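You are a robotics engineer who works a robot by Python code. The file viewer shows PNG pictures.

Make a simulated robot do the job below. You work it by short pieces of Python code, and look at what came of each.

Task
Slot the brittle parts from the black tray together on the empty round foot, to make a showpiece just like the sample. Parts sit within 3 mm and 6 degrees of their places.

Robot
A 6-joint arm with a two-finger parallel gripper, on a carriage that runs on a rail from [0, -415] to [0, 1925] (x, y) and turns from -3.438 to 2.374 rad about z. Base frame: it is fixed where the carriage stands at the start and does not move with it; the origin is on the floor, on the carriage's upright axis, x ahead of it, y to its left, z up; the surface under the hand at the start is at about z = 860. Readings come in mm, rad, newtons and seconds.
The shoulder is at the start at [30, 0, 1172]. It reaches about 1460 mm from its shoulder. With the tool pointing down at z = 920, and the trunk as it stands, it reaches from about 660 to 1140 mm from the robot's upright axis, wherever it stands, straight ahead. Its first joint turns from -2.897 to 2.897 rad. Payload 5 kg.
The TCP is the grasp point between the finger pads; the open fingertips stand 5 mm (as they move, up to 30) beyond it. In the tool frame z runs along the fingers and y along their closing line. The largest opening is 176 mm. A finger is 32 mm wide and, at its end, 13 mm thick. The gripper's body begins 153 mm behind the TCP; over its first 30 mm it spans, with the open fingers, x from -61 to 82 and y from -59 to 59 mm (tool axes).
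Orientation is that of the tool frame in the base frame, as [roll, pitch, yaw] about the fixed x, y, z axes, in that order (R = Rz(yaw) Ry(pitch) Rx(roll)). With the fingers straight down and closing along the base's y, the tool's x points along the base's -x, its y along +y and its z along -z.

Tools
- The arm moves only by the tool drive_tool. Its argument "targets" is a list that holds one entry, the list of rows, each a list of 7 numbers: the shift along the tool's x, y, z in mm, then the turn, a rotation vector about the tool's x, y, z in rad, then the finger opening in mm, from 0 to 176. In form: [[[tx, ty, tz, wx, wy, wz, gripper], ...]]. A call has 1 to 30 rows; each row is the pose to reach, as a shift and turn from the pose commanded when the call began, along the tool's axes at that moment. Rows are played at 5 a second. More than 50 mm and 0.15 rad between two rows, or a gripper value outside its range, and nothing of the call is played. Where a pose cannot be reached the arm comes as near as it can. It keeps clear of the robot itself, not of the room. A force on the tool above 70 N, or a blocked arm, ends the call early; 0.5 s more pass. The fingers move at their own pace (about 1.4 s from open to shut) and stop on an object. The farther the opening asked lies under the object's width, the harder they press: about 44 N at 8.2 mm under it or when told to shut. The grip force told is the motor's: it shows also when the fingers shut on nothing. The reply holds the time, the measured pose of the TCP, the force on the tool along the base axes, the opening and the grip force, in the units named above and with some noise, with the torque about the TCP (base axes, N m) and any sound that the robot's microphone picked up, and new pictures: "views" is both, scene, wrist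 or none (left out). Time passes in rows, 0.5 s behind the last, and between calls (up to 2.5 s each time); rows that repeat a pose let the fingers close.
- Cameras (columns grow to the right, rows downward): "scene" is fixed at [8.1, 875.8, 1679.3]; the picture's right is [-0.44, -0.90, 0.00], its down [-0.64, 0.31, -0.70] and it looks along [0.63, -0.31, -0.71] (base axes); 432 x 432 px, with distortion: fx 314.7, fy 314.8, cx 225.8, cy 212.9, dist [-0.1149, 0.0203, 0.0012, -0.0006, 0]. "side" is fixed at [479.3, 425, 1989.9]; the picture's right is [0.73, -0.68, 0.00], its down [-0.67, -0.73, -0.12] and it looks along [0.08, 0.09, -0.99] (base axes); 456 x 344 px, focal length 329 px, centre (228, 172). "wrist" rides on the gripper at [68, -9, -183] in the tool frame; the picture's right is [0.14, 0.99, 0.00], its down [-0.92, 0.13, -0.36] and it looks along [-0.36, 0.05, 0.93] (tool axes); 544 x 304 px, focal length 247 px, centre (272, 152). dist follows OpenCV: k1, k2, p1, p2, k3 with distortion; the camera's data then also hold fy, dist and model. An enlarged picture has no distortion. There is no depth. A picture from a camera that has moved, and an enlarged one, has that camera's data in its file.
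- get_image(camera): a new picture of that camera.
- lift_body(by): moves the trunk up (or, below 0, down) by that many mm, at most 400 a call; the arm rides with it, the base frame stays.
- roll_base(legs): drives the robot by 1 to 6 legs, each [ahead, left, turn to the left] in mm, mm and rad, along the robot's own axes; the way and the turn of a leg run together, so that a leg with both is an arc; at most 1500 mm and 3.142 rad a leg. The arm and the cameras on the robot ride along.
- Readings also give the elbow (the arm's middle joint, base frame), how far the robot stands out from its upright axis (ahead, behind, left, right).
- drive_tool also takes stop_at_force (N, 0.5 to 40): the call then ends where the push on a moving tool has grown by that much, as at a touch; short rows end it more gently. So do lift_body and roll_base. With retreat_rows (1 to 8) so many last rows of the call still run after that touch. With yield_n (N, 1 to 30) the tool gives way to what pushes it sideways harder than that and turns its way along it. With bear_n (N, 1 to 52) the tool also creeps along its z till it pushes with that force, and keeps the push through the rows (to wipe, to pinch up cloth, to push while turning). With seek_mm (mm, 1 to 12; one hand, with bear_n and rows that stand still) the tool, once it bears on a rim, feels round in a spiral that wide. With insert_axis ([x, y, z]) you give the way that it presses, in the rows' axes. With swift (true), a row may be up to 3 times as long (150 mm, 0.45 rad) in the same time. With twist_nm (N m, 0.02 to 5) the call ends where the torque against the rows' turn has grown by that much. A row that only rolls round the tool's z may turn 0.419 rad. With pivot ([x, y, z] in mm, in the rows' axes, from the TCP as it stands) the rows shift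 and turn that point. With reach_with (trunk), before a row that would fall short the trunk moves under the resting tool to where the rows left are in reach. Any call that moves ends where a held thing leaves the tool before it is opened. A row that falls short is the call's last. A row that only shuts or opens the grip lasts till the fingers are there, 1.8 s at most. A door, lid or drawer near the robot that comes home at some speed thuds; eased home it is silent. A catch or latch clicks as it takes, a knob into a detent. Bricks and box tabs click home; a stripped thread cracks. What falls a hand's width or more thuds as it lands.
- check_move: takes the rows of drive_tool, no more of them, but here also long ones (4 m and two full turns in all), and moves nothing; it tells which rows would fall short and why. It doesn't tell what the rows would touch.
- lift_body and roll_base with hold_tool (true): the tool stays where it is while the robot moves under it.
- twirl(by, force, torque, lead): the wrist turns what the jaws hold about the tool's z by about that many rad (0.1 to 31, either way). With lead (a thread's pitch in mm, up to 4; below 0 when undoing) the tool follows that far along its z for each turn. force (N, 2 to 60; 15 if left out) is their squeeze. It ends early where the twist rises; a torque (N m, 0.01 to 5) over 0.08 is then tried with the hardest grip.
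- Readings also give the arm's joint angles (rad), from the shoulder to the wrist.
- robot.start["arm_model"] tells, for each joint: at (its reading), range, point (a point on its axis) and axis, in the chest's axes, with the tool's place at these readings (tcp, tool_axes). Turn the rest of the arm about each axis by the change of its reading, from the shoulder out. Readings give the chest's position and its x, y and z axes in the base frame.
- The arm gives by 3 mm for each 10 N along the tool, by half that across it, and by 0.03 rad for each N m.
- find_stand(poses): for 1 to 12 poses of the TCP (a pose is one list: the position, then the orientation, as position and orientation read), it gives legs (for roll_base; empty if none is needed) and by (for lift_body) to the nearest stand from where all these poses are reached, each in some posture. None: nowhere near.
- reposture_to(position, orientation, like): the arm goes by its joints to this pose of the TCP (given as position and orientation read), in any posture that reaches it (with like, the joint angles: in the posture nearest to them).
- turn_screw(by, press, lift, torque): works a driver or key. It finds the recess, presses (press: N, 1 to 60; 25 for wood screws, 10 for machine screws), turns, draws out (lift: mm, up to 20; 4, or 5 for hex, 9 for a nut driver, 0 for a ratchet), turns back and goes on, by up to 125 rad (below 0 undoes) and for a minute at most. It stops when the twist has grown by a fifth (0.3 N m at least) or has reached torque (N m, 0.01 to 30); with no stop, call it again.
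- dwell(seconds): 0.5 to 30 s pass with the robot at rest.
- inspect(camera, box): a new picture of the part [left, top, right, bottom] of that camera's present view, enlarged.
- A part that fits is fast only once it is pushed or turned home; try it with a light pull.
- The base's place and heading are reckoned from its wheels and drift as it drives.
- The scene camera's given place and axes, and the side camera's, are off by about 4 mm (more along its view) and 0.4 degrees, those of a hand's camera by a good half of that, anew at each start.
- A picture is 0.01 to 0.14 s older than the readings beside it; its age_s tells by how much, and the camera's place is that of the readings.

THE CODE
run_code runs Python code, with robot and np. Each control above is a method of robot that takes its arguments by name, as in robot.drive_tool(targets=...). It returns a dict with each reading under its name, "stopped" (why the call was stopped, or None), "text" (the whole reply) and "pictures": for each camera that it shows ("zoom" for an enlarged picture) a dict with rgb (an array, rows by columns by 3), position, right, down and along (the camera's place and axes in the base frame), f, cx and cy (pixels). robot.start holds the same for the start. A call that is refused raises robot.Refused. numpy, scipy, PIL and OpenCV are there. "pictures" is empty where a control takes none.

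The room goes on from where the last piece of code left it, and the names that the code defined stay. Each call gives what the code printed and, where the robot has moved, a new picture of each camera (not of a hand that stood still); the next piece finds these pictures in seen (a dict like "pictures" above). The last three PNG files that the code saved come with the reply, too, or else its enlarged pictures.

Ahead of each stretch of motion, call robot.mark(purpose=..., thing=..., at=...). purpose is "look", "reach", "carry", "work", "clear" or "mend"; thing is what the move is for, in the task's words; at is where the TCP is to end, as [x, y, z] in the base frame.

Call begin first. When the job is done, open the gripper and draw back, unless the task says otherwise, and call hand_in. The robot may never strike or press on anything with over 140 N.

Request:
begin()

```text
The code runs in /workdir/runs/start0.
clock: 0.0
position: [681.4, 121.0, 1178.3]
orientation: [-3.14, 0.0, -3.141]
force: [0.1, 0.8, 0.2]
ft_torque: [0.0, -0.01, 0.0]
finger_gap: 176.2
grasp_force: 0.1
joint angles: [-0.185, 0.349, 0.0, 1.888, 0.0, 0.902, 0.185]
elbow: [289.3, 47.7, 1767.5]
trunk travel left (down, up): [-139.0, 211.0]
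robot x, y, heading: [1.4, 1.6, -0.0]
stands out: [743.0, 247.0, 2155.0, 645.0]
chest position: [0.7, 1.8, 1171.7]
chest axes: [[1.0, 0.0, 0.0], [0.0, 1.0, 0.0], [0.0, 0.0, 1.0]]
at 0 s; pictures: scene, wrist, side
```

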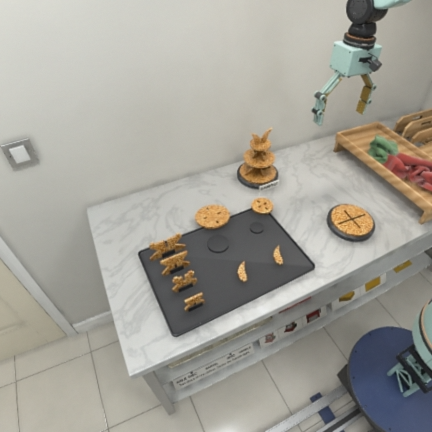

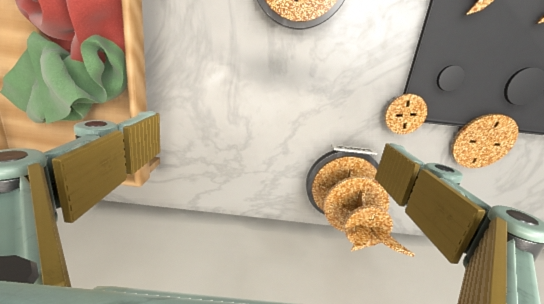

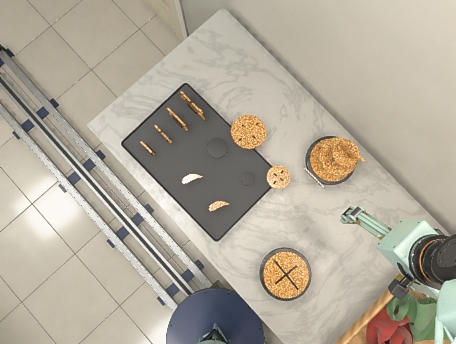

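```python
from PIL import Image
import json
print({k:(v if k not in('pictures',) else list(v.keys())) for k,v in robot.start.items()})
def zoom(cam,box,name):
    r=robot.inspect(camera=cam,box=box)
    p=r['pictures']['zoom']
    Image.fromarray(p['rgb']).save(name)
    print(name,p['rgb'].shape,{k:v for k,v in p.items() if k!='rgb'})
    return p
z1=zoom('scene',[225,120,297,192],'a.png')
z2=zoom('scene',[140,225,230,315],'b.png')
z3=zoom('scene',[190,185,295,290],'c.png')
```

```text
{'stopped': None, 'text': 'clock: 0.0\nposition: [681.4, 121.0, 1178.3]\norientation: [-3.14, 0.0, -3.141]\nforce: [0.1, 0.8, 0.2]\nft_torque: [0.0, -0.01, 0.0]\nfinger_gap: 176.2\ngrasp_force: 0.1\njoint angles: [-0.185, 0.349, 0.0, 1.888, 0.0, 0.902, 0.185]\nelbow: [289.3, 47.7, 1767.5]\ntrunk travel left (down, up): [-139.0, 211.0]\nrobot x, y, heading: [1.4, 1.6, -0.0]\nstands out: [743.0, 247.0, 2155.0, 645.0]\nchest position: [0.7, 1.8, 1171.7]\nchest axes: [[1.0, 0.0, 0.0], [0.0, 1.0, 0.0], [0.0, 0.0, 1.0]]', 'clock': 0.0, 'position': [681.4, 121.0, 1178.3], 'orientation': [-3.14, 0.0, -3.141], 'force': [0.1, 0.8, 0.2], 'ft_torque': [0.0, -0.01, 0.0], 'finger_gap': 176.2, 'grasp_force': 0.1, 'joint angles': [-0.185, 0.349, 0.0, 1.888, 0.0, 0.902, 0.185], 'elbow': [289.3, 47.7, 1767.5], 'trunk travel left (down, up)': [-139.0, 211.0], 'robot x, y, heading': [1.4, 1.6, -0.0], 'stands out': [743.0, 247.0, 2155.0, 645.0], 'chest position': [0.7, 1.8, 1171.7], 'chest axes': [[1.0, 0.0, 0.0], [0.0, 1.0, 0.0], [0.0, 0.0, 1.0]], 'pictures': ['scene', 'wrist', 'side'], 'arm_model': {'at': [-0.18448, 0.34924, 0.0, 1.88914, 0.0, 0.90303, 0.18448], 'range': [[-2.86234, 2.86234], [-1.46608, 2.05949], [0.0, 0.0], [0.03491, 2.56563], [-2.86234, 2.86234], [-2.00713, 2.00713], [-3.00197, 3.00197]],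 'point': [[30.0, 0.0, -178.0], [30.0, 0.0, 0.0], [95.6, 12.2, 183.1], [290.1, 48.5, 595.0], [433.7, 75.3, 537.1], [680.6, 121.4, 339.1], [680.6, 121.4, 269.1]], 'axis': [[0.0, 0.0, -1.0], [-0.1834, 0.983, 0.0], [0.0, 0.0, 0.0], [-0.1834, 0.983, 0.0], [0.7719, 0.144, -0.6192], [-0.1834, 0.983, 0.0], [0.0001, 0.0, -1.0]], 'slides': [False, False, False, False, False, False, False], 'tcp': [680.6, 121.4, 6.1], 'tool_axes': [[-1.0, 0.0, -0.0001], [0.0, 1.0, 0.0], [0.0001, 0.0, -1.0]]}}
a.png (432, 432, 3) {'position': array([   8.1,  875.8, 1679.3]), 'right': array([-0.4377, -0.8991,  0.    ]), 'down': array([-0.6396,  0.3114, -0.7028]), 'along': array([ 0.6319, -0.3077, -0.7113]), 'f': 1845.8, 'cx': 5.7, 'cy': 554.5, 'age_s': 0.085}
b.png (432, 432, 3) {'position': array([   8.1,  875.8, 1679.3]), 'right': array([-0.4377, -0.8991,  0.    ]), 'down': array([-0.6396,  0.3114, -0.7028]), 'along': array([ 0.6319, -0.3077, -0.7113]), 'f': 1478.9, 'cx': 411.6, 'cy': -56.7, 'age_s': 0.085}
c.png (432, 432, 3) {'position': array([   8.1,  875.8, 1679.3]), 'right': array([-0.4377, -0.8991,  0.    ]), 'down': array([-0.6396,  0.3114, -0.7028]), 'along': array([ 0.6319, -0.3077, -0.7113]), 'f': 1280.8, 'cx': 146.7, 'cy': 114.3, 'age_s': 0.085}
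at 0 s; pictures: a.png, b.png, c.png
```

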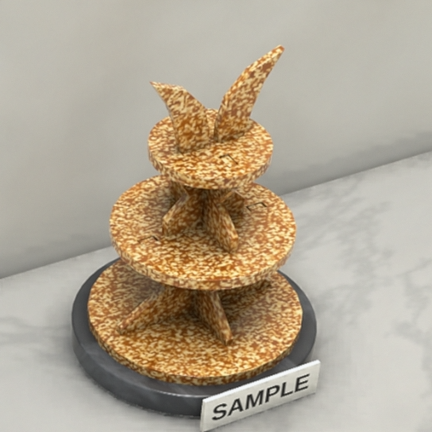

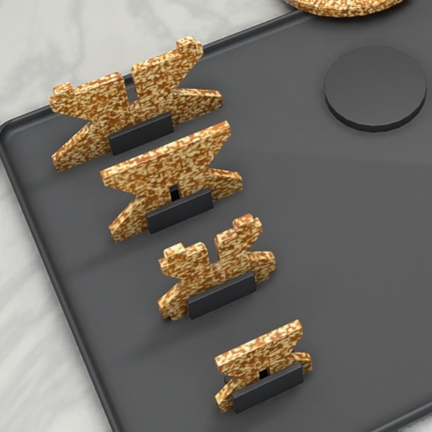

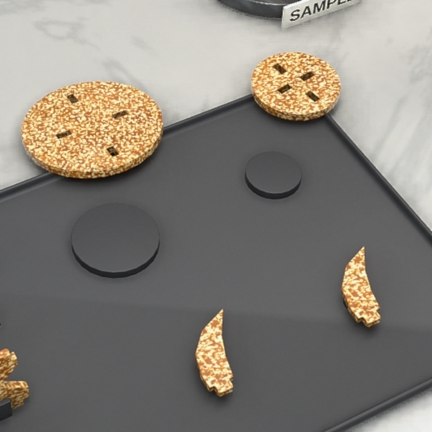

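```python
z4=zoom('side',[130,80,220,170],'a.png')
z5=zoom('side',[200,105,300,205],'b.png')
z6=zoom('side',[296,125,372,195],'c.png')
```

```text
a.png (344, 456, 3) {'position': array([ 479.3,  425. , 1989.9]), 'right': array([ 0.7349, -0.6782,  0.    ]), 'down': array([-0.6732, -0.7295, -0.1212]), 'along': array([ 0.0822,  0.0891, -0.9926]), 'f': 1257.1, 'cx': 430.6, 'cy': 351.6, 'age_s': 0.095}
b.png (344, 456, 3) {'position': array([ 479.3,  425. , 1989.9]), 'right': array([ 0.7349, -0.6782,  0.    ]), 'down': array([-0.6732, -0.7295, -0.1212]), 'along': array([ 0.0822,  0.0891, -0.9926]), 'f': 1131.4, 'cx': 152.3, 'cy': 230.5, 'age_s': 0.095}
c.png (344, 456, 3) {'position': array([ 479.3,  425. , 1989.9]), 'right': array([ 0.7349, -0.6782,  0.    ]), 'down': array([-0.6732, -0.7295, -0.1212]), 'along': array([ 0.0822,  0.0891, -0.9926]), 'f': 1616.3, 'cx': -292.9, 'cy': 231.0, 'age_s': 0.095}
at 0 s; pictures: a.png, b.png, c.png
```

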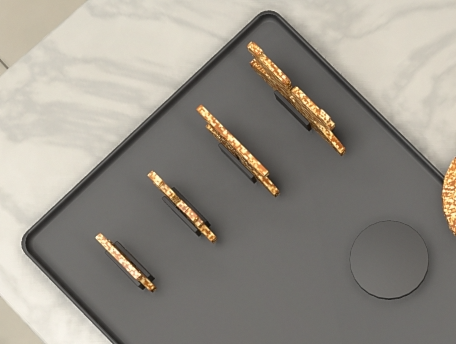

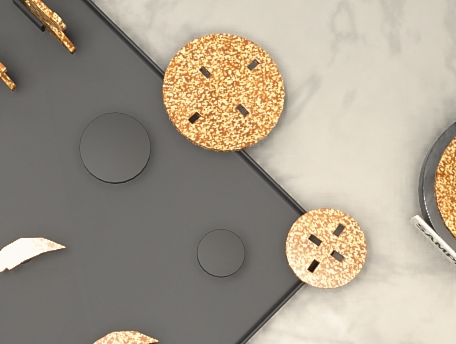

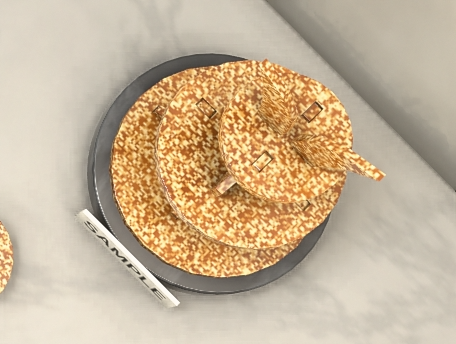

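```python
z7=zoom('side',[250,240,320,305],'a.png')
z8=zoom('side',[170,160,240,225],'b.png')
z9=zoom('scene',[318,186,390,258],'c.png')
```

```text
a.png (344, 456, 3) {'position': array([ 479.3,  425. , 1989.9]), 'right': array([ 0.7349, -0.6782,  0.    ]), 'down': array([-0.6732, -0.7295, -0.1212]), 'along': array([ 0.0822,  0.0891, -0.9926]), 'f': 1740.6, 'cx': -73.7, 'cy': -359.9, 'age_s': 0.095}
b.png (344, 456, 3) {'position': array([ 479.3,  425. , 1989.9]), 'right': array([ 0.7349, -0.6782,  0.    ]), 'down': array([-0.6732, -0.7295, -0.1212]), 'along': array([ 0.0822,  0.0891, -0.9926]), 'f': 1740.6, 'cx': 349.7, 'cy': 63.5, 'age_s': 0.095}
c.png (432, 432, 3) {'position': array([   8.1,  875.8, 1679.3]), 'right': array([-0.4377, -0.8991,  0.    ]), 'down': array([-0.6396,  0.3114, -0.7028]), 'along': array([ 0.6319, -0.3077, -0.7113]), 'f': 1766.7, 'cx': -523.0, 'cy': 163.8, 'age_s': 0.085}
at 0 s; pictures: a.png, b.png, c.png
```

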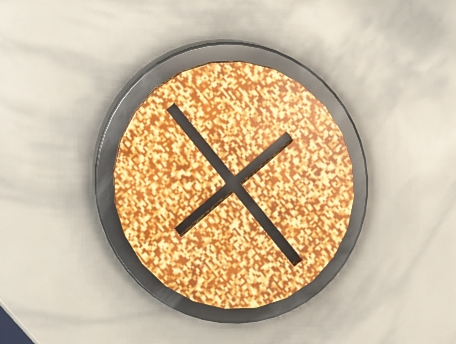

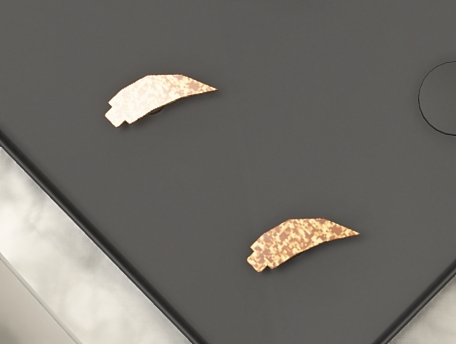

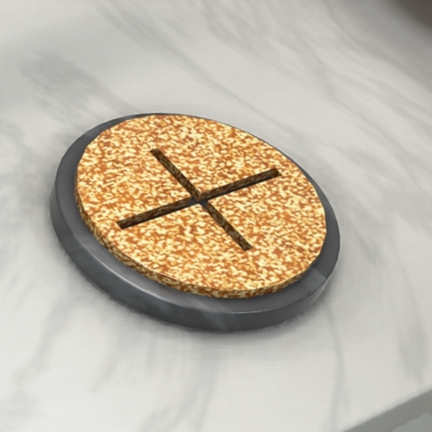

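```python
z10=zoom('wrist',[295,135,425,265],'a.png')
z11=zoom('wrist',[375,80,525,180],'b.png')
z12=zoom('wrist',[420,0,544,120],'c.png')
```

```text
a.png (304, 544, 3) {'position': array([ 614.2,  111.7, 1361. ]), 'right': array([-0.139 ,  0.9903,  0.0011]), 'down': array([0.9233, 0.1292, 0.362 ]), 'along': array([ 0.3583,  0.0514, -0.9322]), 'f': 578.0, 'cx': 66.2, 'cy': 39.8, 'age_s': 0.11}
b.png (304, 544, 3) {'position': array([ 614.2,  111.7, 1361. ]), 'right': array([-0.139 ,  0.9903,  0.0011]), 'down': array([0.9233, 0.1292, 0.362 ]), 'along': array([ 0.3583,  0.0514, -0.9322]), 'f': 751.5, 'cx': -269.1, 'cy': 218.9, 'age_s': 0.11}
c.png (304, 544, 3) {'position': array([ 614.2,  111.7, 1361. ]), 'right': array([-0.139 ,  0.9903,  0.0011]), 'down': array([0.9233, 0.1292, 0.362 ]), 'along': array([ 0.3583,  0.0514, -0.9322]), 'f': 626.2, 'cx': -145.1, 'cy': 385.1, 'age_s': 0.11}
at 0 s; pictures: a.png, b.png, c.png
```

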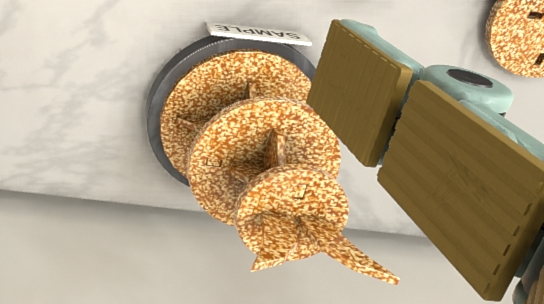

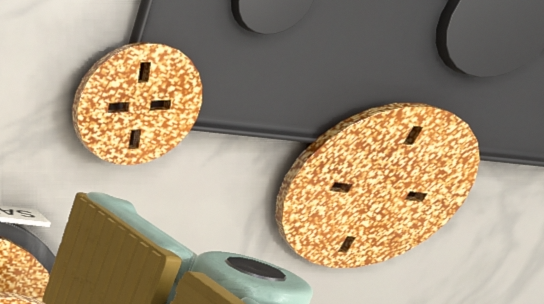

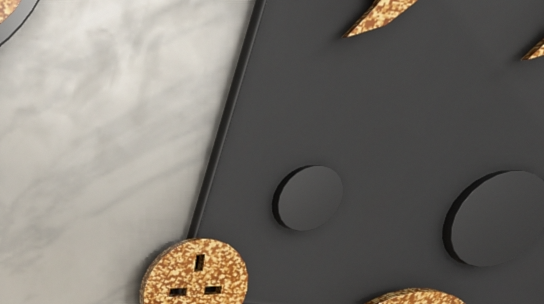

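```python
import cv2
from scipy.spatial.transform import Rotation as Rot
from PIL import ImageDraw
def Z(cam,box,n=1):
    acc=None
    for i in range(n):
        p=robot.inspect(camera=cam,box=[int(round(b)) for b in box])['pictures']['zoom']
        acc=p['rgb'].astype(float) if acc is None else acc+p['rgb']
    p=dict(p); p['rgb']=(acc/n).round().astype(np.uint8); return p
def ray(p,u,v):
    d=np.array(p['along'])+np.array(p['right'])*(u-p['cx'])/p['f']+np.array(p['down'])*(v-p['cy'])/p['f']
    return np.array(p['position'],float), d/np.linalg.norm(d)
def hit(p,u,v,z):
    o,d=ray(p,u,v); return o+d*(z-o[2])/d[2]
def proj(p,X):
    X=np.asarray(X,float)-np.array(p['position'])
    a=X@np.array(p['along'])
    return np.stack([p['cx']+p['f']*(X@np.array(p['right']))/a, p['cy']+p['f']*(X@np.array(p['down']))/a],-1)
def tri(obs):
    A=np.zeros((3,3));b=np.zeros(3);rs=[]
    for p,u,v in obs:
        o,d=ray(p,u,v);M=np.eye(3)-np.outer(d,d);A+=M;b+=M@o;rs.append((o,M))
    X=np.linalg.solve(A,b)
    return X.round(1),[round(float(np.linalg.norm(M@(X-o))),1) for o,M in rs]
def save(p,name,s=2,grid=True):
    im=Image.fromarray(p['rgb'] if isinstance(p,dict) else p); w,h=im.size
    im=im.resize((int(w*s),int(h*s)),Image.BICUBIC)
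    if grid:
        d=ImageDraw.Draw(im)
        for x in range(0,w,50): d.line([(x*s,0),(x*s,8)],fill=(255,0,0)); d.text((x*s+2,8),str(x),fill=(255,0,0))
        for y in range(0,h,50): d.line([(0,y*s),(8,y*s)],fill=(255,0,0)); d.text((10,y*s-4),str(y),fill=(255,0,0))
    im.save(name)
S0=robot.start['pictures']
print({k:v for k,v in S0['scene'].items() if k!='rgb'})
print({k:v for k,v in S0['wrist'].items() if k!='rgb'})
# disc holes
print('big', tri([(z3,72,99),(z5,253,64),(z11,347,244)]), tri([(z3,112,151),(z5,194,118),(z11,413,135)]), tri([(z3,64,134),(z5,206,72),(z11,416,196)]), tri([(z3,120,115),(z5,242,110),(z11,341,187)]))
print('small', tri([(z3,279,68),(z5,339,230),(z11,134,139)]), tri([(z3,313,96),(z5,314,266),(z11,144,72)]), tri([(z3,284,89),(z5,315,240),(z11,160,104)]), tri([(z3,307,76),(z5,337,256),(z11,118,107)]))
print('pads',tri([(z3,273,172),(z5,221,253),(z12,310,197)]),tri([(z3,115,238),(z5,115,147)]))
print('foot',tri([(z9,199,199),(z7,234,185)]))
print('horn tips',tri([(z3,364,247),(z8,360,234),(z12,346,37)]),tri([(z3,223,309),(z8,218,89),(z12,523,58)]))
print('horn tabs',tri([(z3,372,323),(z8,253,266)]),tri([(z3,225,393),(z8,111,121)]))
print('sample tips',tri([(z1,283,46),(z6,385,177),(z10,400,282)]),tri([(z1,151,83),(z10,251,270)]))
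save(Z('scene',[190,185,240,235],3),'a.png'); save(Z('scene',[238,180,288,230],3),'b.png');save(Z('scene',[228,238,290,288],3),'c.png')
```

```text
{'position': array([   8.1,  875.8, 1679.3]), 'right': array([-0.4377, -0.8991,  0.    ]), 'down': array([-0.6396,  0.3114, -0.7028]), 'along': array([ 0.6319, -0.3077, -0.7113]), 'f': 314.7, 'cx': 225.8, 'cy': 212.9, 'fy': 314.8, 'dist': array([-0.1149,  0.0203,  0.0012, -0.0006,  0.    ]), 'model': 'radial', 'age_s': 0.085}
{'position': array([ 614.2,  111.7, 1361. ]), 'right': array([-0.139 ,  0.9903,  0.0011]), 'down': array([0.9233, 0.1292, 0.362 ]), 'along': array([ 0.3583,  0.0514, -0.9322]), 'f': 247.2, 'cx': 272.0, 'cy': 152.0, 'age_s': 0.11}
big (array([763.9, 579. , 872.5]), [5.6, 2.7, 5.1]) (array([680.4, 577.4, 884.1]), [6.0, 2.9, 5.2]) (array([721.7, 604.4, 878.7]), [5.6, 2.4, 5.2]) (array([722.2, 551.2, 878.1]), [5.4, 3.0, 4.9])
small (array([708.9, 397.7, 882.5]), [6.0, 3.1, 5.4]) (array([665.5, 388.8, 882.7]), [5.1, 2.6, 4.9]) (array([684.3, 406.8, 881.9]), [5.7, 2.6, 5.3]) (array([689.5, 380.3, 882.3]), [5.5, 3.1, 5.2])
pads (array([608.2, 460.6, 873.6]), [6.1, 2.5, 5.8]) (array([601.8, 612.9, 881.1]), [1.9, 1.9])
foot (array([482.4, 151.4, 895.8]), [2.2, 2.2])
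horn tips (array([504. , 438.3, 879.1]), [5.1, 2.6, 4.7]) (array([499.6, 567.6, 877.6]), [6.1, 3.0, 6.2])
horn tabs (array([440.7, 473.3, 882.8]), [3.0, 3.0]) (array([435.6, 602.4, 883.2]), [2.5, 2.5])
sample tips (array([ 819.2,  296.6, 1129.7]), [14.5, 26.1, 17.2]) (array([ 935.4,  307.2, 1012.9]), [15.7, 15.7])
at 0 s; pictures: a.png, b.png, c.png
```

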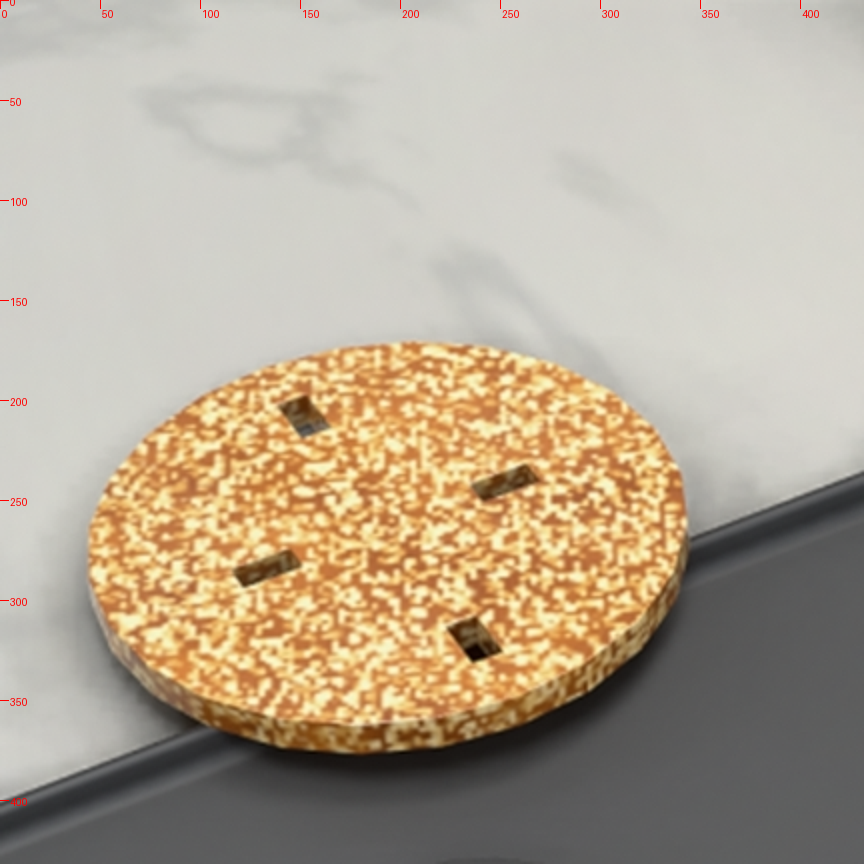

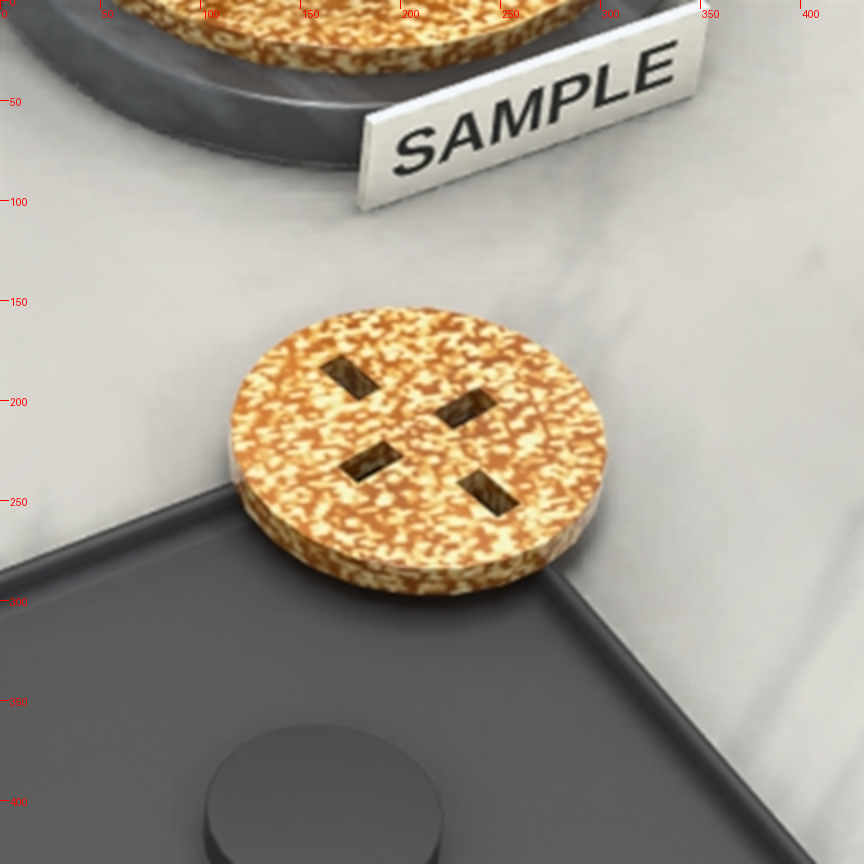

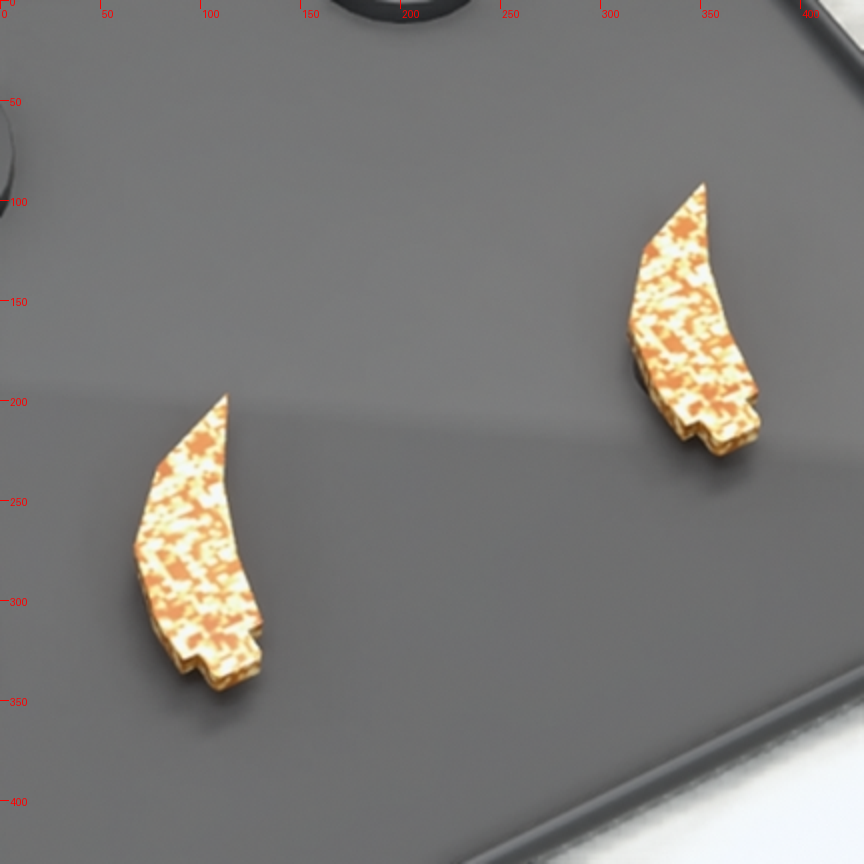

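```python
import time
SZ={'scene':(432,432),'side':(456,344),'wrist':(544,304)}
F0={'scene':314.7,'side':329.0,'wrist':247.2}
def mosaic(cam,box=None,k=6,ov=3):
    W,H=SZ[cam]
    if box is None: box=[0,0,W,H]
    tw,th=W/k,H/k
    l,t,r,b=box; l=max(l,0);t=max(t,0);r=min(r,W);b=min(b,H)
    nx=max(1,int(np.ceil((r-l-ov)/(tw-ov)))); ny=max(1,int(np.ceil((b-t-ov)/(th-ov))))
    xs=np.linspace(l,r-tw,nx) if nx>1 else [min(max((l+r-tw)/2,0),W-tw)]
    ys=np.linspace(t,b-th,ny) if ny>1 else [min(max((t+b-th)/2,0),H-th)]
    tiles=[robot.inspect(camera=cam,box=[float(x),float(y),float(min(x+tw,W)),float(min(y+th,H))])['pictures']['zoom'] for y in ys for x in xs]
    f=F0[cam]*k
    x0=min(-p['cx']/p['f'] for p in tiles)*f; x1=max((W-p['cx'])/p['f'] for p in tiles)*f
    y0=min(-p['cy']/p['f'] for p in tiles)*f; y1=max((H-p['cy'])/p['f'] for p in tiles)*f
    w,h=int(np.ceil(x1-x0)),int(np.ceil(y1-y0))
    acc=np.zeros((h,w,3),np.float32); wt=np.zeros((h,w),np.float32)
    yy,xx=np.mgrid[:H,:W]; w0=(np.minimum(np.minimum(xx+1,W-xx),np.minimum(yy+1,H-yy)).clip(0,10)).astype(np.float32)
    for p in tiles:
        s=f/p['f']
        # continuous coords: pixel i has its centre at i+0.5
        M=np.array([[s,0,(0.5-p['cx'])*s-x0-0.5],[0,s,(0.5-p['cy'])*s-y0-0.5]])
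        acc+=cv2.warpAffine(p['rgb'].astype(np.float32)*w0[...,None],M,(w,h),flags=cv2.INTER_LINEAR)
        wt+=cv2.warpAffine(w0,M,(w,h),flags=cv2.INTER_LINEAR)
    out={k_:np.mean([np.array(p[k_],float) for p in tiles],0) for k_ in('position','right','down','along')}
    out.update(rgb=(acc/np.maximum(wt,1e-6)[...,None]).clip(0,255).astype(np.uint8),f=f,cx=-x0-0.5,cy=-y0-0.5,cam=cam,n=len(tiles),psd=np.std([p['position'] for p in tiles],0))
    return out
t=time.time()
r=robot.inspect(camera='side',box=[100.5,100.25,176.5,157.6]);print({k:v for k,v in r.items() if k!='pictures'},{k:v for k,v in r['pictures']['zoom'].items() if k!='rgb'},time.time()-t)
MS=mosaic('scene',[120,110,400,345]);print(time.time()-t,MS['rgb'].shape,MS['n'])
MT=mosaic('side',[110,70,380,310]);print(time.time()-t,MT['rgb'].shape,MT['n'])
MW0=mosaic('wrist',None,k=4);print(time.time()-t,MW0['rgb'].shape,MW0['n'],MW0['psd'])
Image.fromarray(MS['rgb']).save('a.png');Image.fromarray(MT['rgb']).save('b.png');Image.fromarray(MW0['rgb']).save('c.png')
```

```text
{'stopped': None, 'text': '5.99 times; it has an f, cx and cy of its own', '5.99 times; it has an f, cx and cy of its own': ''} {'position': array([ 479.3,  425. , 1989.9]), 'right': array([ 0.7349, -0.6782,  0.    ]), 'down': array([-0.6732, -0.7295, -0.1212]), 'along': array([ 0.0822,  0.0891, -0.9926]), 'f': 1971.1, 'cx': 764.4, 'cy': 430.3, 'age_s': 0.095} 0.5437192916870117
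10.994664669036865 (1504, 1766, 3) 20
17.89924669265747 (1441, 1621, 3) 20
27.112679481506348 (1216, 2176, 3) 25 [2.27373675e-13 1.42108547e-14 0.00000000e+00]
at 0 s; pictures: a.png, b.png
```

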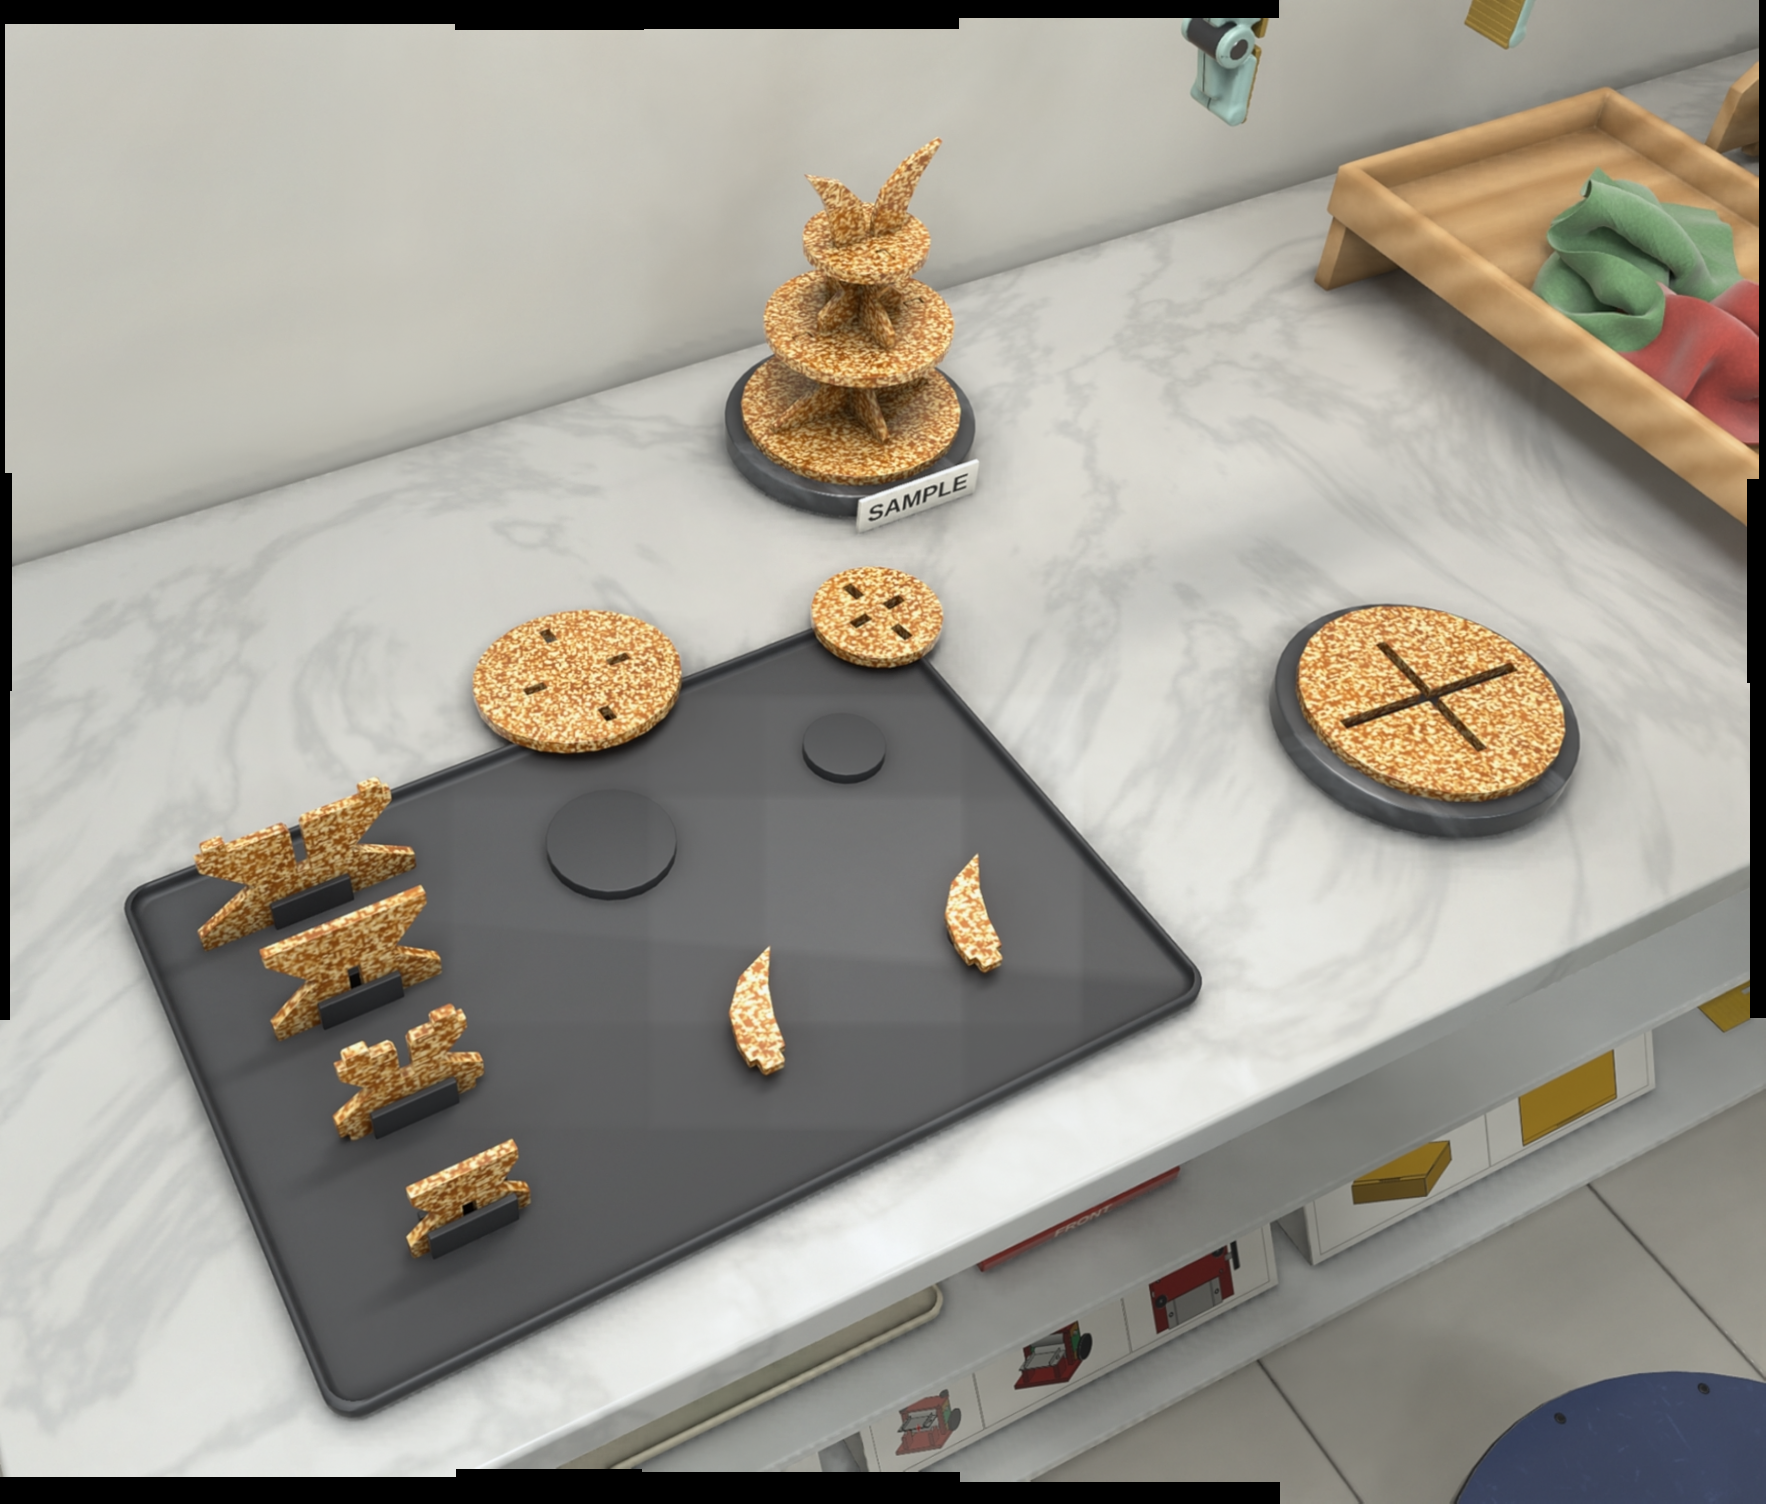

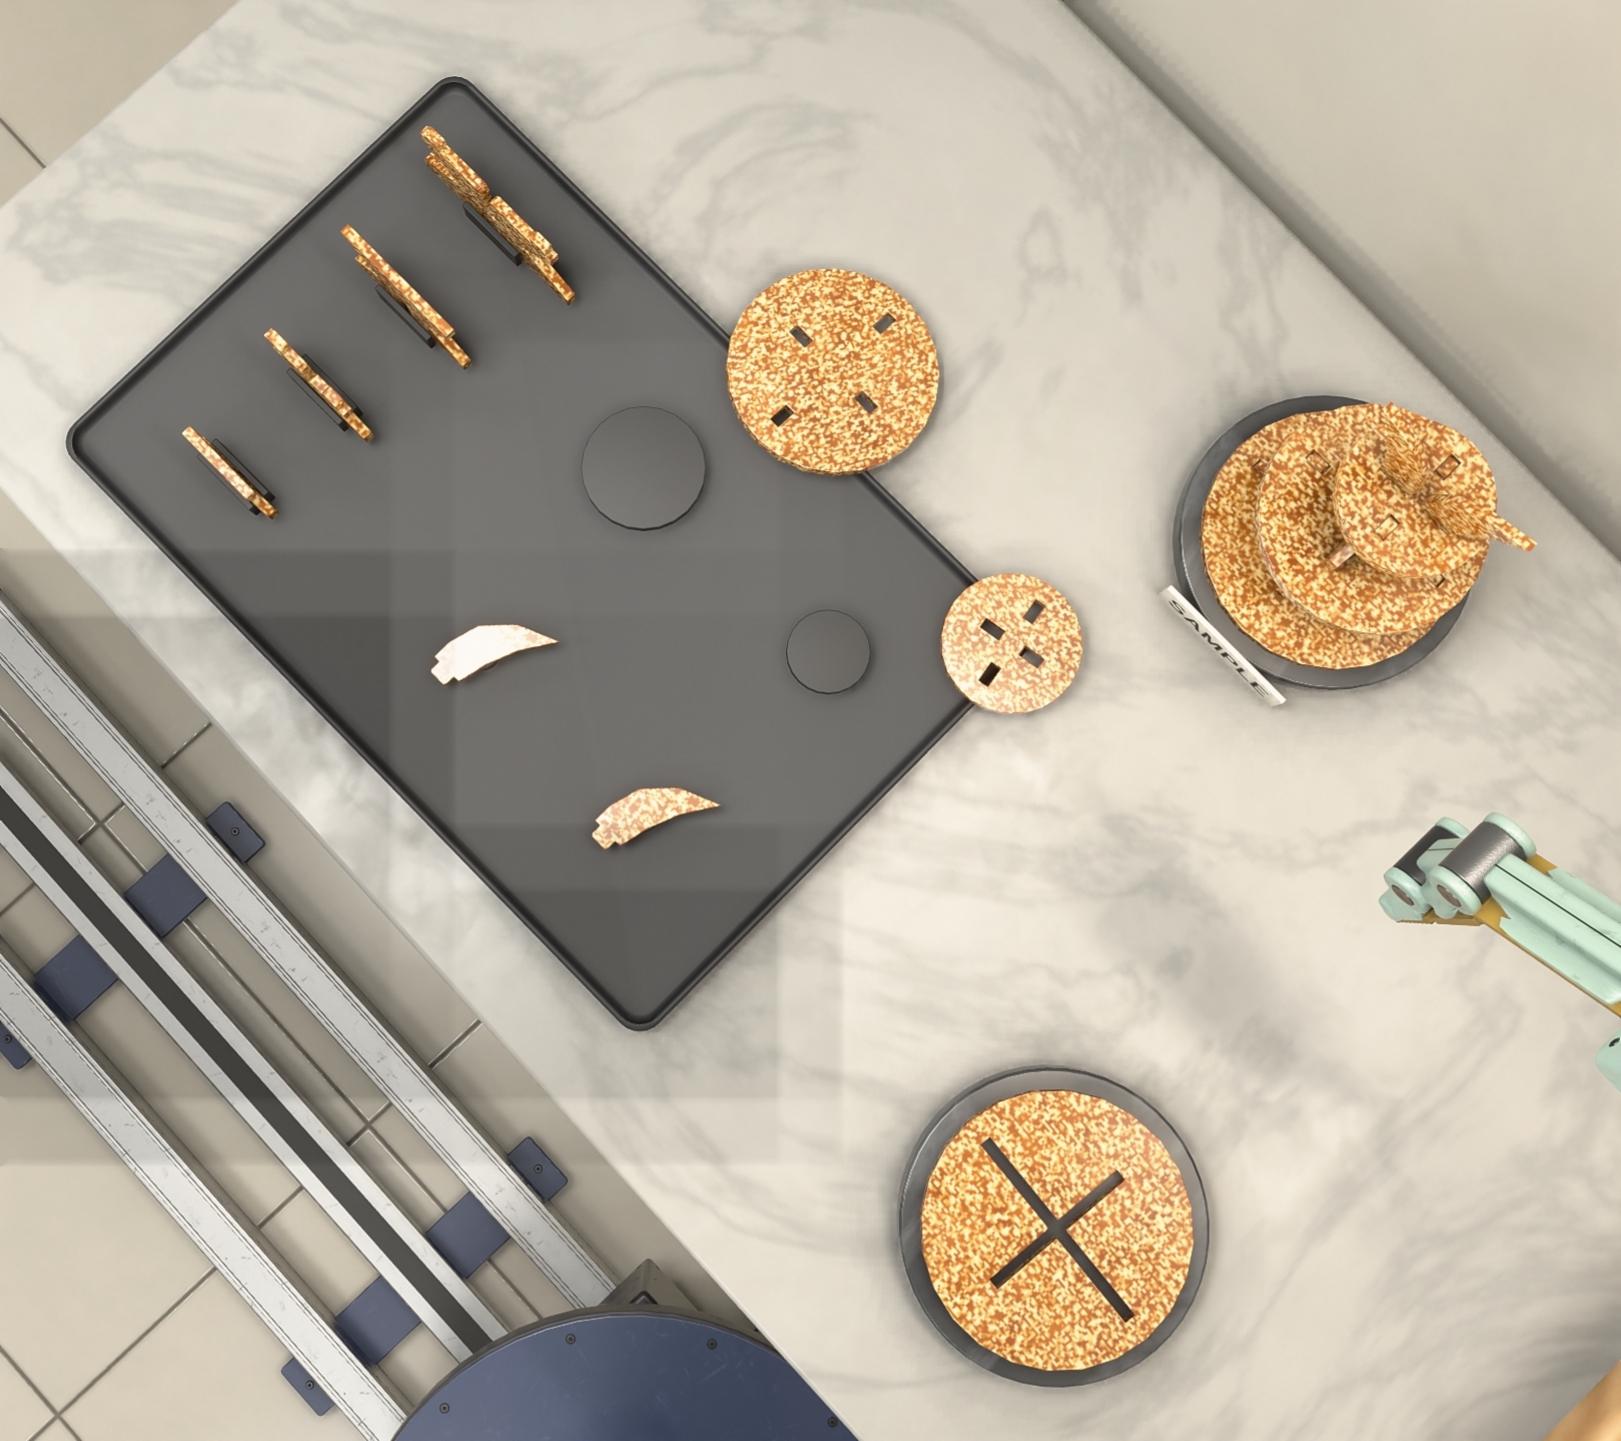

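View /workdir/runs/start0/c.png

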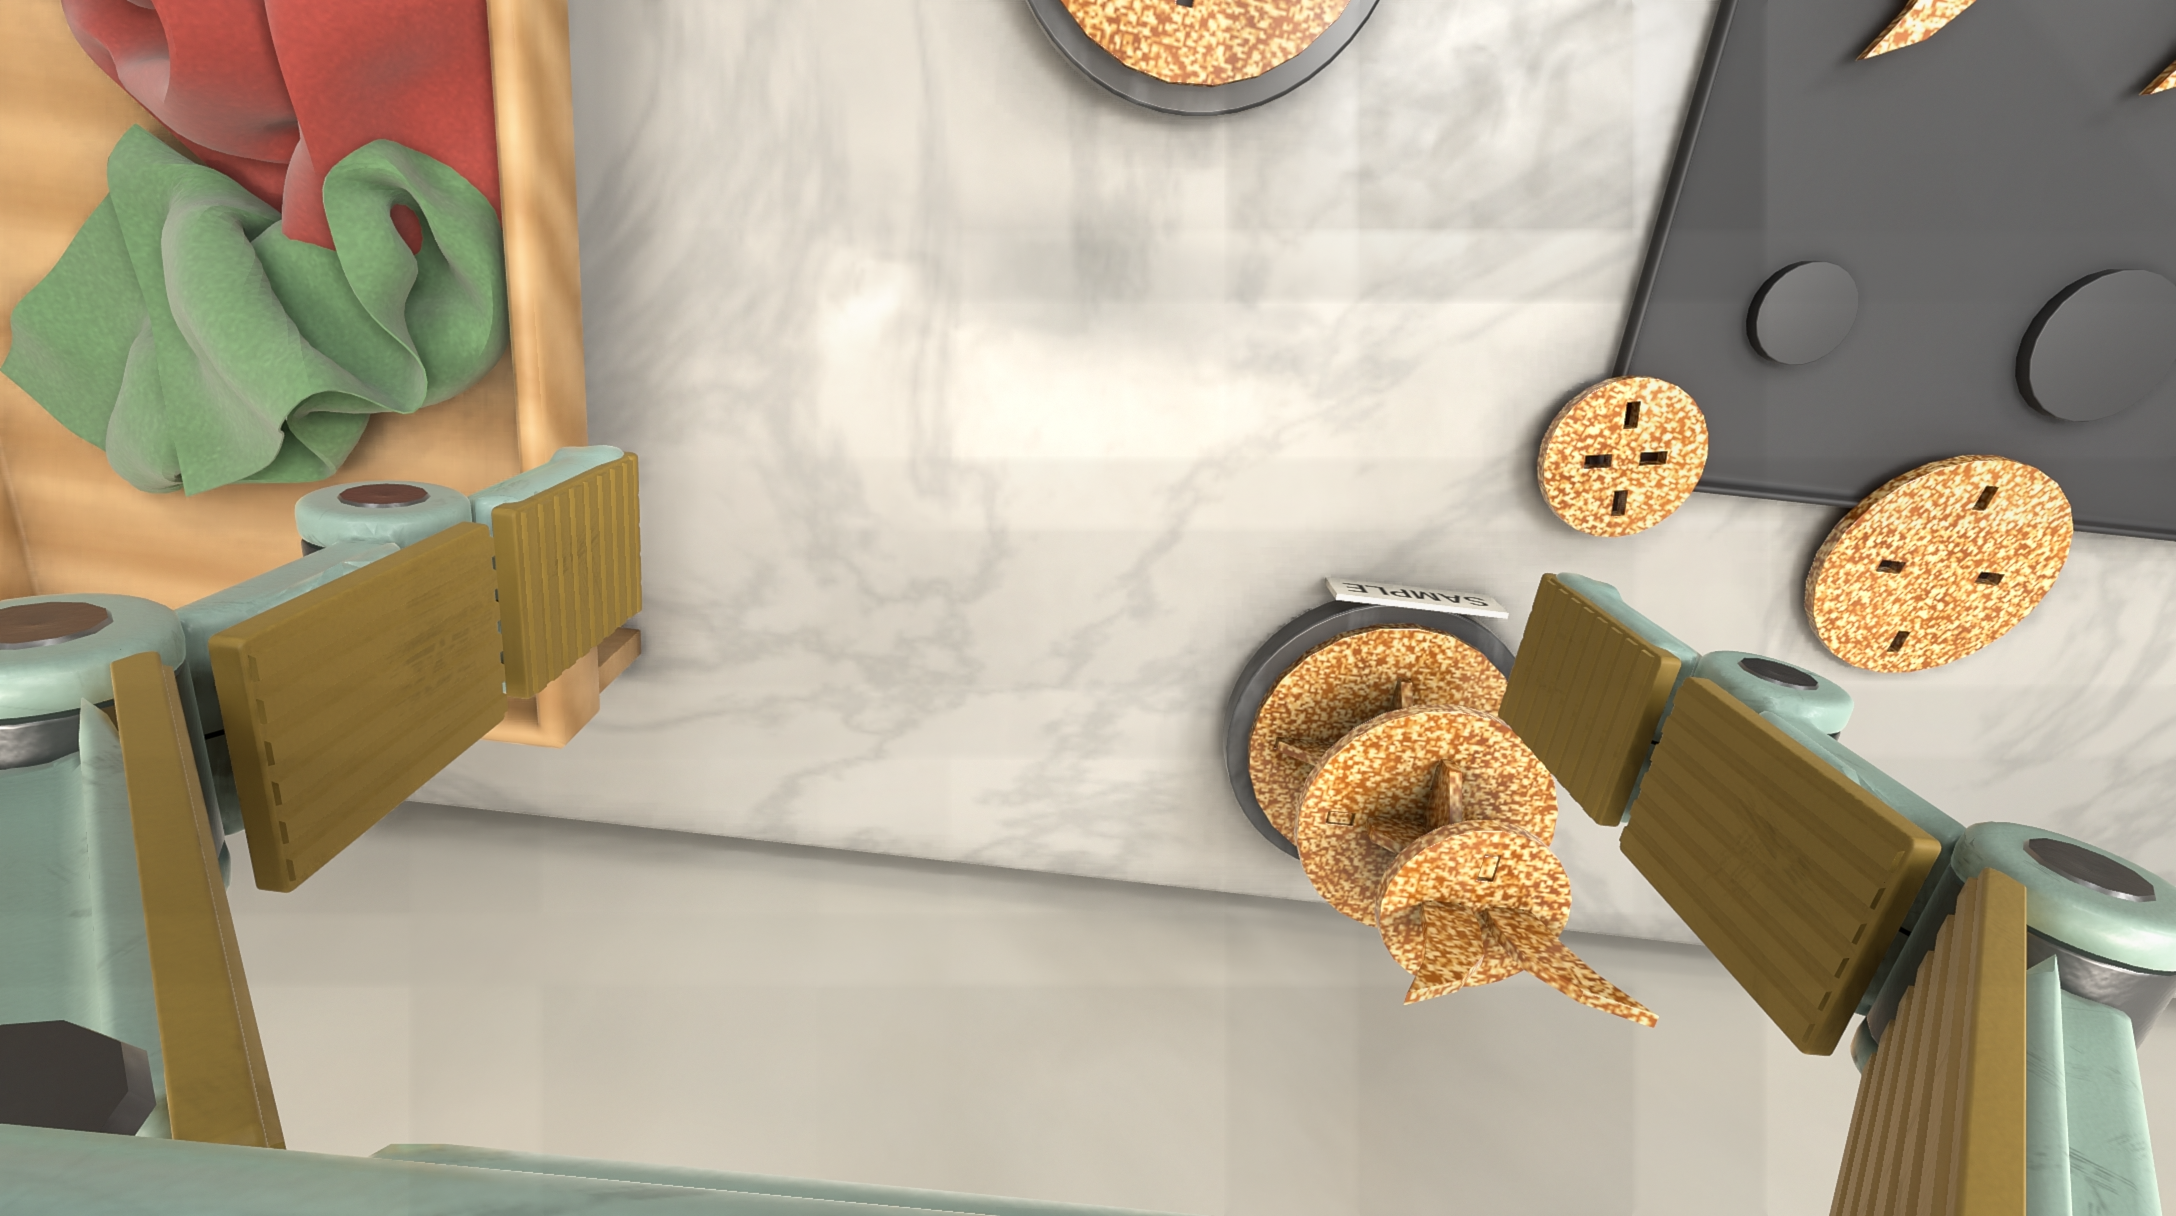

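```python
from scipy.optimize import least_squares
from scipy import ndimage as ndi
MW0=mosaic('wrist',[130,0,544,270],k=6)
def gray(p):
    if 'g' not in p: p['g']=cv2.cvtColor(p['rgb'],cv2.COLOR_RGB2GRAY).astype(np.float32)
    return p['g']
def plane_axes(n):
    n=np.array(n,float);n/=np.linalg.norm(n)
    a=np.array([1.,0,0]) if abs(n[0])<0.8 else np.array([0,1.,0])
    e1=a-n*(a@n);e1/=np.linalg.norm(e1);return e1,np.cross(n,e1)
def rect(p,O,e1,e2,ur,vr,res,color=False):
    u=np.arange(ur[0],ur[1]+res/2,res);v=np.arange(vr[0],vr[1]+res/2,res)
    U,V=np.meshgrid(u,v);X=np.array(O)+U[...,None]*np.array(e1)+V[...,None]*np.array(e2)
    q=proj(p,X).astype(np.float32)
    return cv2.remap(p['rgb'] if color else gray(p),q[...,0],q[...,1],cv2.INTER_CUBIC)
def bp(im,s1,s2): return cv2.GaussianBlur(im,(0,0),s1)-cv2.GaussianBlur(im,(0,0),s2)
def ncc_peak(S,T):
    c=cv2.matchTemplate(S,T,cv2.TM_CCOEFF_NORMED);_,m,_,(x,y)=cv2.minMaxLoc(c)
    if 0<x<c.shape[1]-1 and 0<y<c.shape[0]-1:
        dx=0.5*(c[y,x-1]-c[y,x+1])/(c[y,x-1]-2*m+c[y,x+1]-1e-9);dy=0.5*(c[y-1,x]-c[y+1,x])/(c[y-1,x]-2*m+c[y+1,x]-1e-9)
        return x+dx-(c.shape[1]-1)/2,y+dy-(c.shape[0]-1)/2,m
    return 0,0,-1
def inside(p,X,m=8):
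    q=proj(p,X);h,w=p['rgb'].shape[:2]
    return (m<q[0]<w-m) and (m<q[1]<h-m) and (np.asarray(X)-p['position'])@p['along']>0
def match(p1,p2,X,n,half=8,search=16,res=0.4,s1=0.5,s2=3,off=(0,0,0)):
    e1,e2=plane_axes(n);X=np.array(X,float);X2=X+np.array(off)
    if not(inside(p1,X) and inside(p2,X2)): return None,None,-1
    half=round(half/res)*res;search=round(search/res)*res
    T=bp(rect(p1,X,e1,e2,(-half,half),(-half,half),res),s1/res,s2/res)
    H=half+search;S=bp(rect(p2,X2,e1,e2,(-H,H),(-H,H),res),s1/res,s2/res)
    dx,dy,m=ncc_peak(S,T)
    return proj(p1,X),proj(p2,X2+(e1*dx+e2*dy)*res),m
def hitp(p,u,v,O,n):
    o,d=ray(p,u,v);n=np.array(n,float);return o+d*((np.array(O)-o)@n)/(d@n)
views={'S':MS,'T':MT,'W0':MW0}
tracks=[]
def addtracks(name,pix,O,n,others,ref='T',thr=0.7,**kw):
    c={o:0 for o in others}
    for u,v in pix:
        X=hitp(views[ref],u,v,O,n);t={'name':name,'obs':{ref:np.array([u,v],float)}}
        for o in others:
            a,b,m=match(views[ref],views[o],X,n,**kw)
            if m>thr: t['obs'][o]=b;c[o]+=1
        if len(t['obs'])>1: tracks.append(t)
    print(name,len(pix),c)
def disk(cx,cy,r,st): return [(cx+i,cy+j) for i in np.arange(-r,r+1,st) for j in np.arange(-r,r+1,st) if i*i+j*j<=r*r]
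up=[0,0,1]
addtracks('foot',disk(1057,1230,120,24)+[(1140,1160),(1150,1180),(1125,1145),(1160,1200),(1100,1130)],[0,0,892],up,['S','W0'])
addtracks('big',disk(833,370,84,21),[722,578,878],[0.14,0,1],['S','W0'])
addtracks('small',disk(1012,643,51,17),[0,0,882],up,['S','W0'])
addtracks('horn',[(640,810),(660,803),(620,822),(680,800)],[0,0,880],up,['S','W0'],thr=0.6)
addtracks('sfoot',[(1225,520),(1230,560),(1245,595),(1270,625),(1300,645),(1235,500)],[0,0,892],up,['S','W0'],thr=0.6,half=6)
addtracks('sbig',[(1285,520),(1300,560),(1325,590),(1360,605),(1400,605),(1290,480)],[0,0,960],up,['S','W0'],thr=0.6,half=6,search=30)
addtracks('ssmall',[(1360,510),(1380,540),(1410,550),(1360,480)],[0,0,1010],up,['S','W0'],thr=0.6,half=6,search=30)
tp=[(u,v) for u in range(950,1500,60) for v in range(760,1050,60) if not(u>1320 and v<1010)]+[(u,v) for u in range(620,1100,60) for v in range(60,220,60)]+[(u,v) for u in (1020,1080) for v in range(240,520,60)]+[(u,v) for u in range(1290,1550,60) for v in range(1080,1350,60)]
addtracks('table',tp,[0,0,860],up,['S','W0'],thr=0.75,half=30,res=0.8,s1=1.2,s2=6,search=20)
for t in tracks:
    if t['name'] in('sfoot','sbig','ssmall'): print(t['name'],list(t['obs']),tri([(views[k],*o) for k,o in t['obs'].items()]))
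```

```text
foot 86 {'S': 86, 'W0': 9}
big 49 {'S': 49, 'W0': 49}
small 29 {'S': 29, 'W0': 29}
horn 4 {'S': 4, 'W0': 1}
sfoot 6 {'S': 6, 'W0': 5}
sbig 6 {'S': 6, 'W0': 6}
ssmall 4 {'S': 4, 'W0': 4}
table 94 {'S': 54, 'W0': 20}
sfoot ['T', 'S', 'W0'] (array([822.4, 361.9, 890.8]), [3.1, 5.5, 4.8])
sfoot ['T', 'S', 'W0'] (array([808.3, 343.8, 891.1]), [3.0, 5.4, 4.8])
sfoot ['T', 'S', 'W0'] (array([800.5, 323.9, 891.1]), [3.0, 5.4, 4.8])
sfoot ['T', 'S', 'W0'] (array([798.9, 302.2, 891.2]), [3.1, 5.3, 4.8])
sfoot ['T', 'S', 'W0'] (array([803.2, 282.8, 891.3]), [3.1, 5.3, 4.8])
sfoot ['T', 'S'] (array([830.3, 370.4, 900.9]), [1.9, 1.9])
sbig ['T', 'S', 'W0'] (array([823.8, 344.7, 960.9]), [2.8, 5.3, 4.4])
sbig ['T', 'S', 'W0'] (array([814.5, 324.1, 960.9]), [2.7, 5.2, 4.5])
sbig ['T', 'S', 'W0'] (array([812.9, 303.7, 961. ]), [2.9, 5.2, 4.5])
sbig ['T', 'S', 'W0'] (array([820.8, 285.6, 961.1]), [2.9, 5.2, 4.5])
sbig ['T', 'S', 'W0'] (array([836.2, 271.2, 961.2]), [3.0, 5.2, 4.5])
sbig ['T', 'S', 'W0'] (array([841. , 358.1, 960.9]), [2.8, 5.3, 4.4])
ssmall ['T', 'S', 'W0'] (array([ 834.1,  327.9, 1022.8]), [2.6, 5.1, 4.1])
ssmall ['T', 'S', 'W0'] (array([ 830.8,  310.4, 1022.6]), [2.6, 5.1, 4.1])
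ssmall ['T', 'S', 'W0'] (array([ 838.1,  296.8, 1022.9]), [2.7, 5.0, 4.1])
ssmall ['T', 'S', 'W0'] (array([ 844.9,  338.6, 1022.8]), [2.6, 5.1, 4.1])
at 0 s; pictures: 116_zoom.png, 117_zoom.png, 118_zoom.png
```

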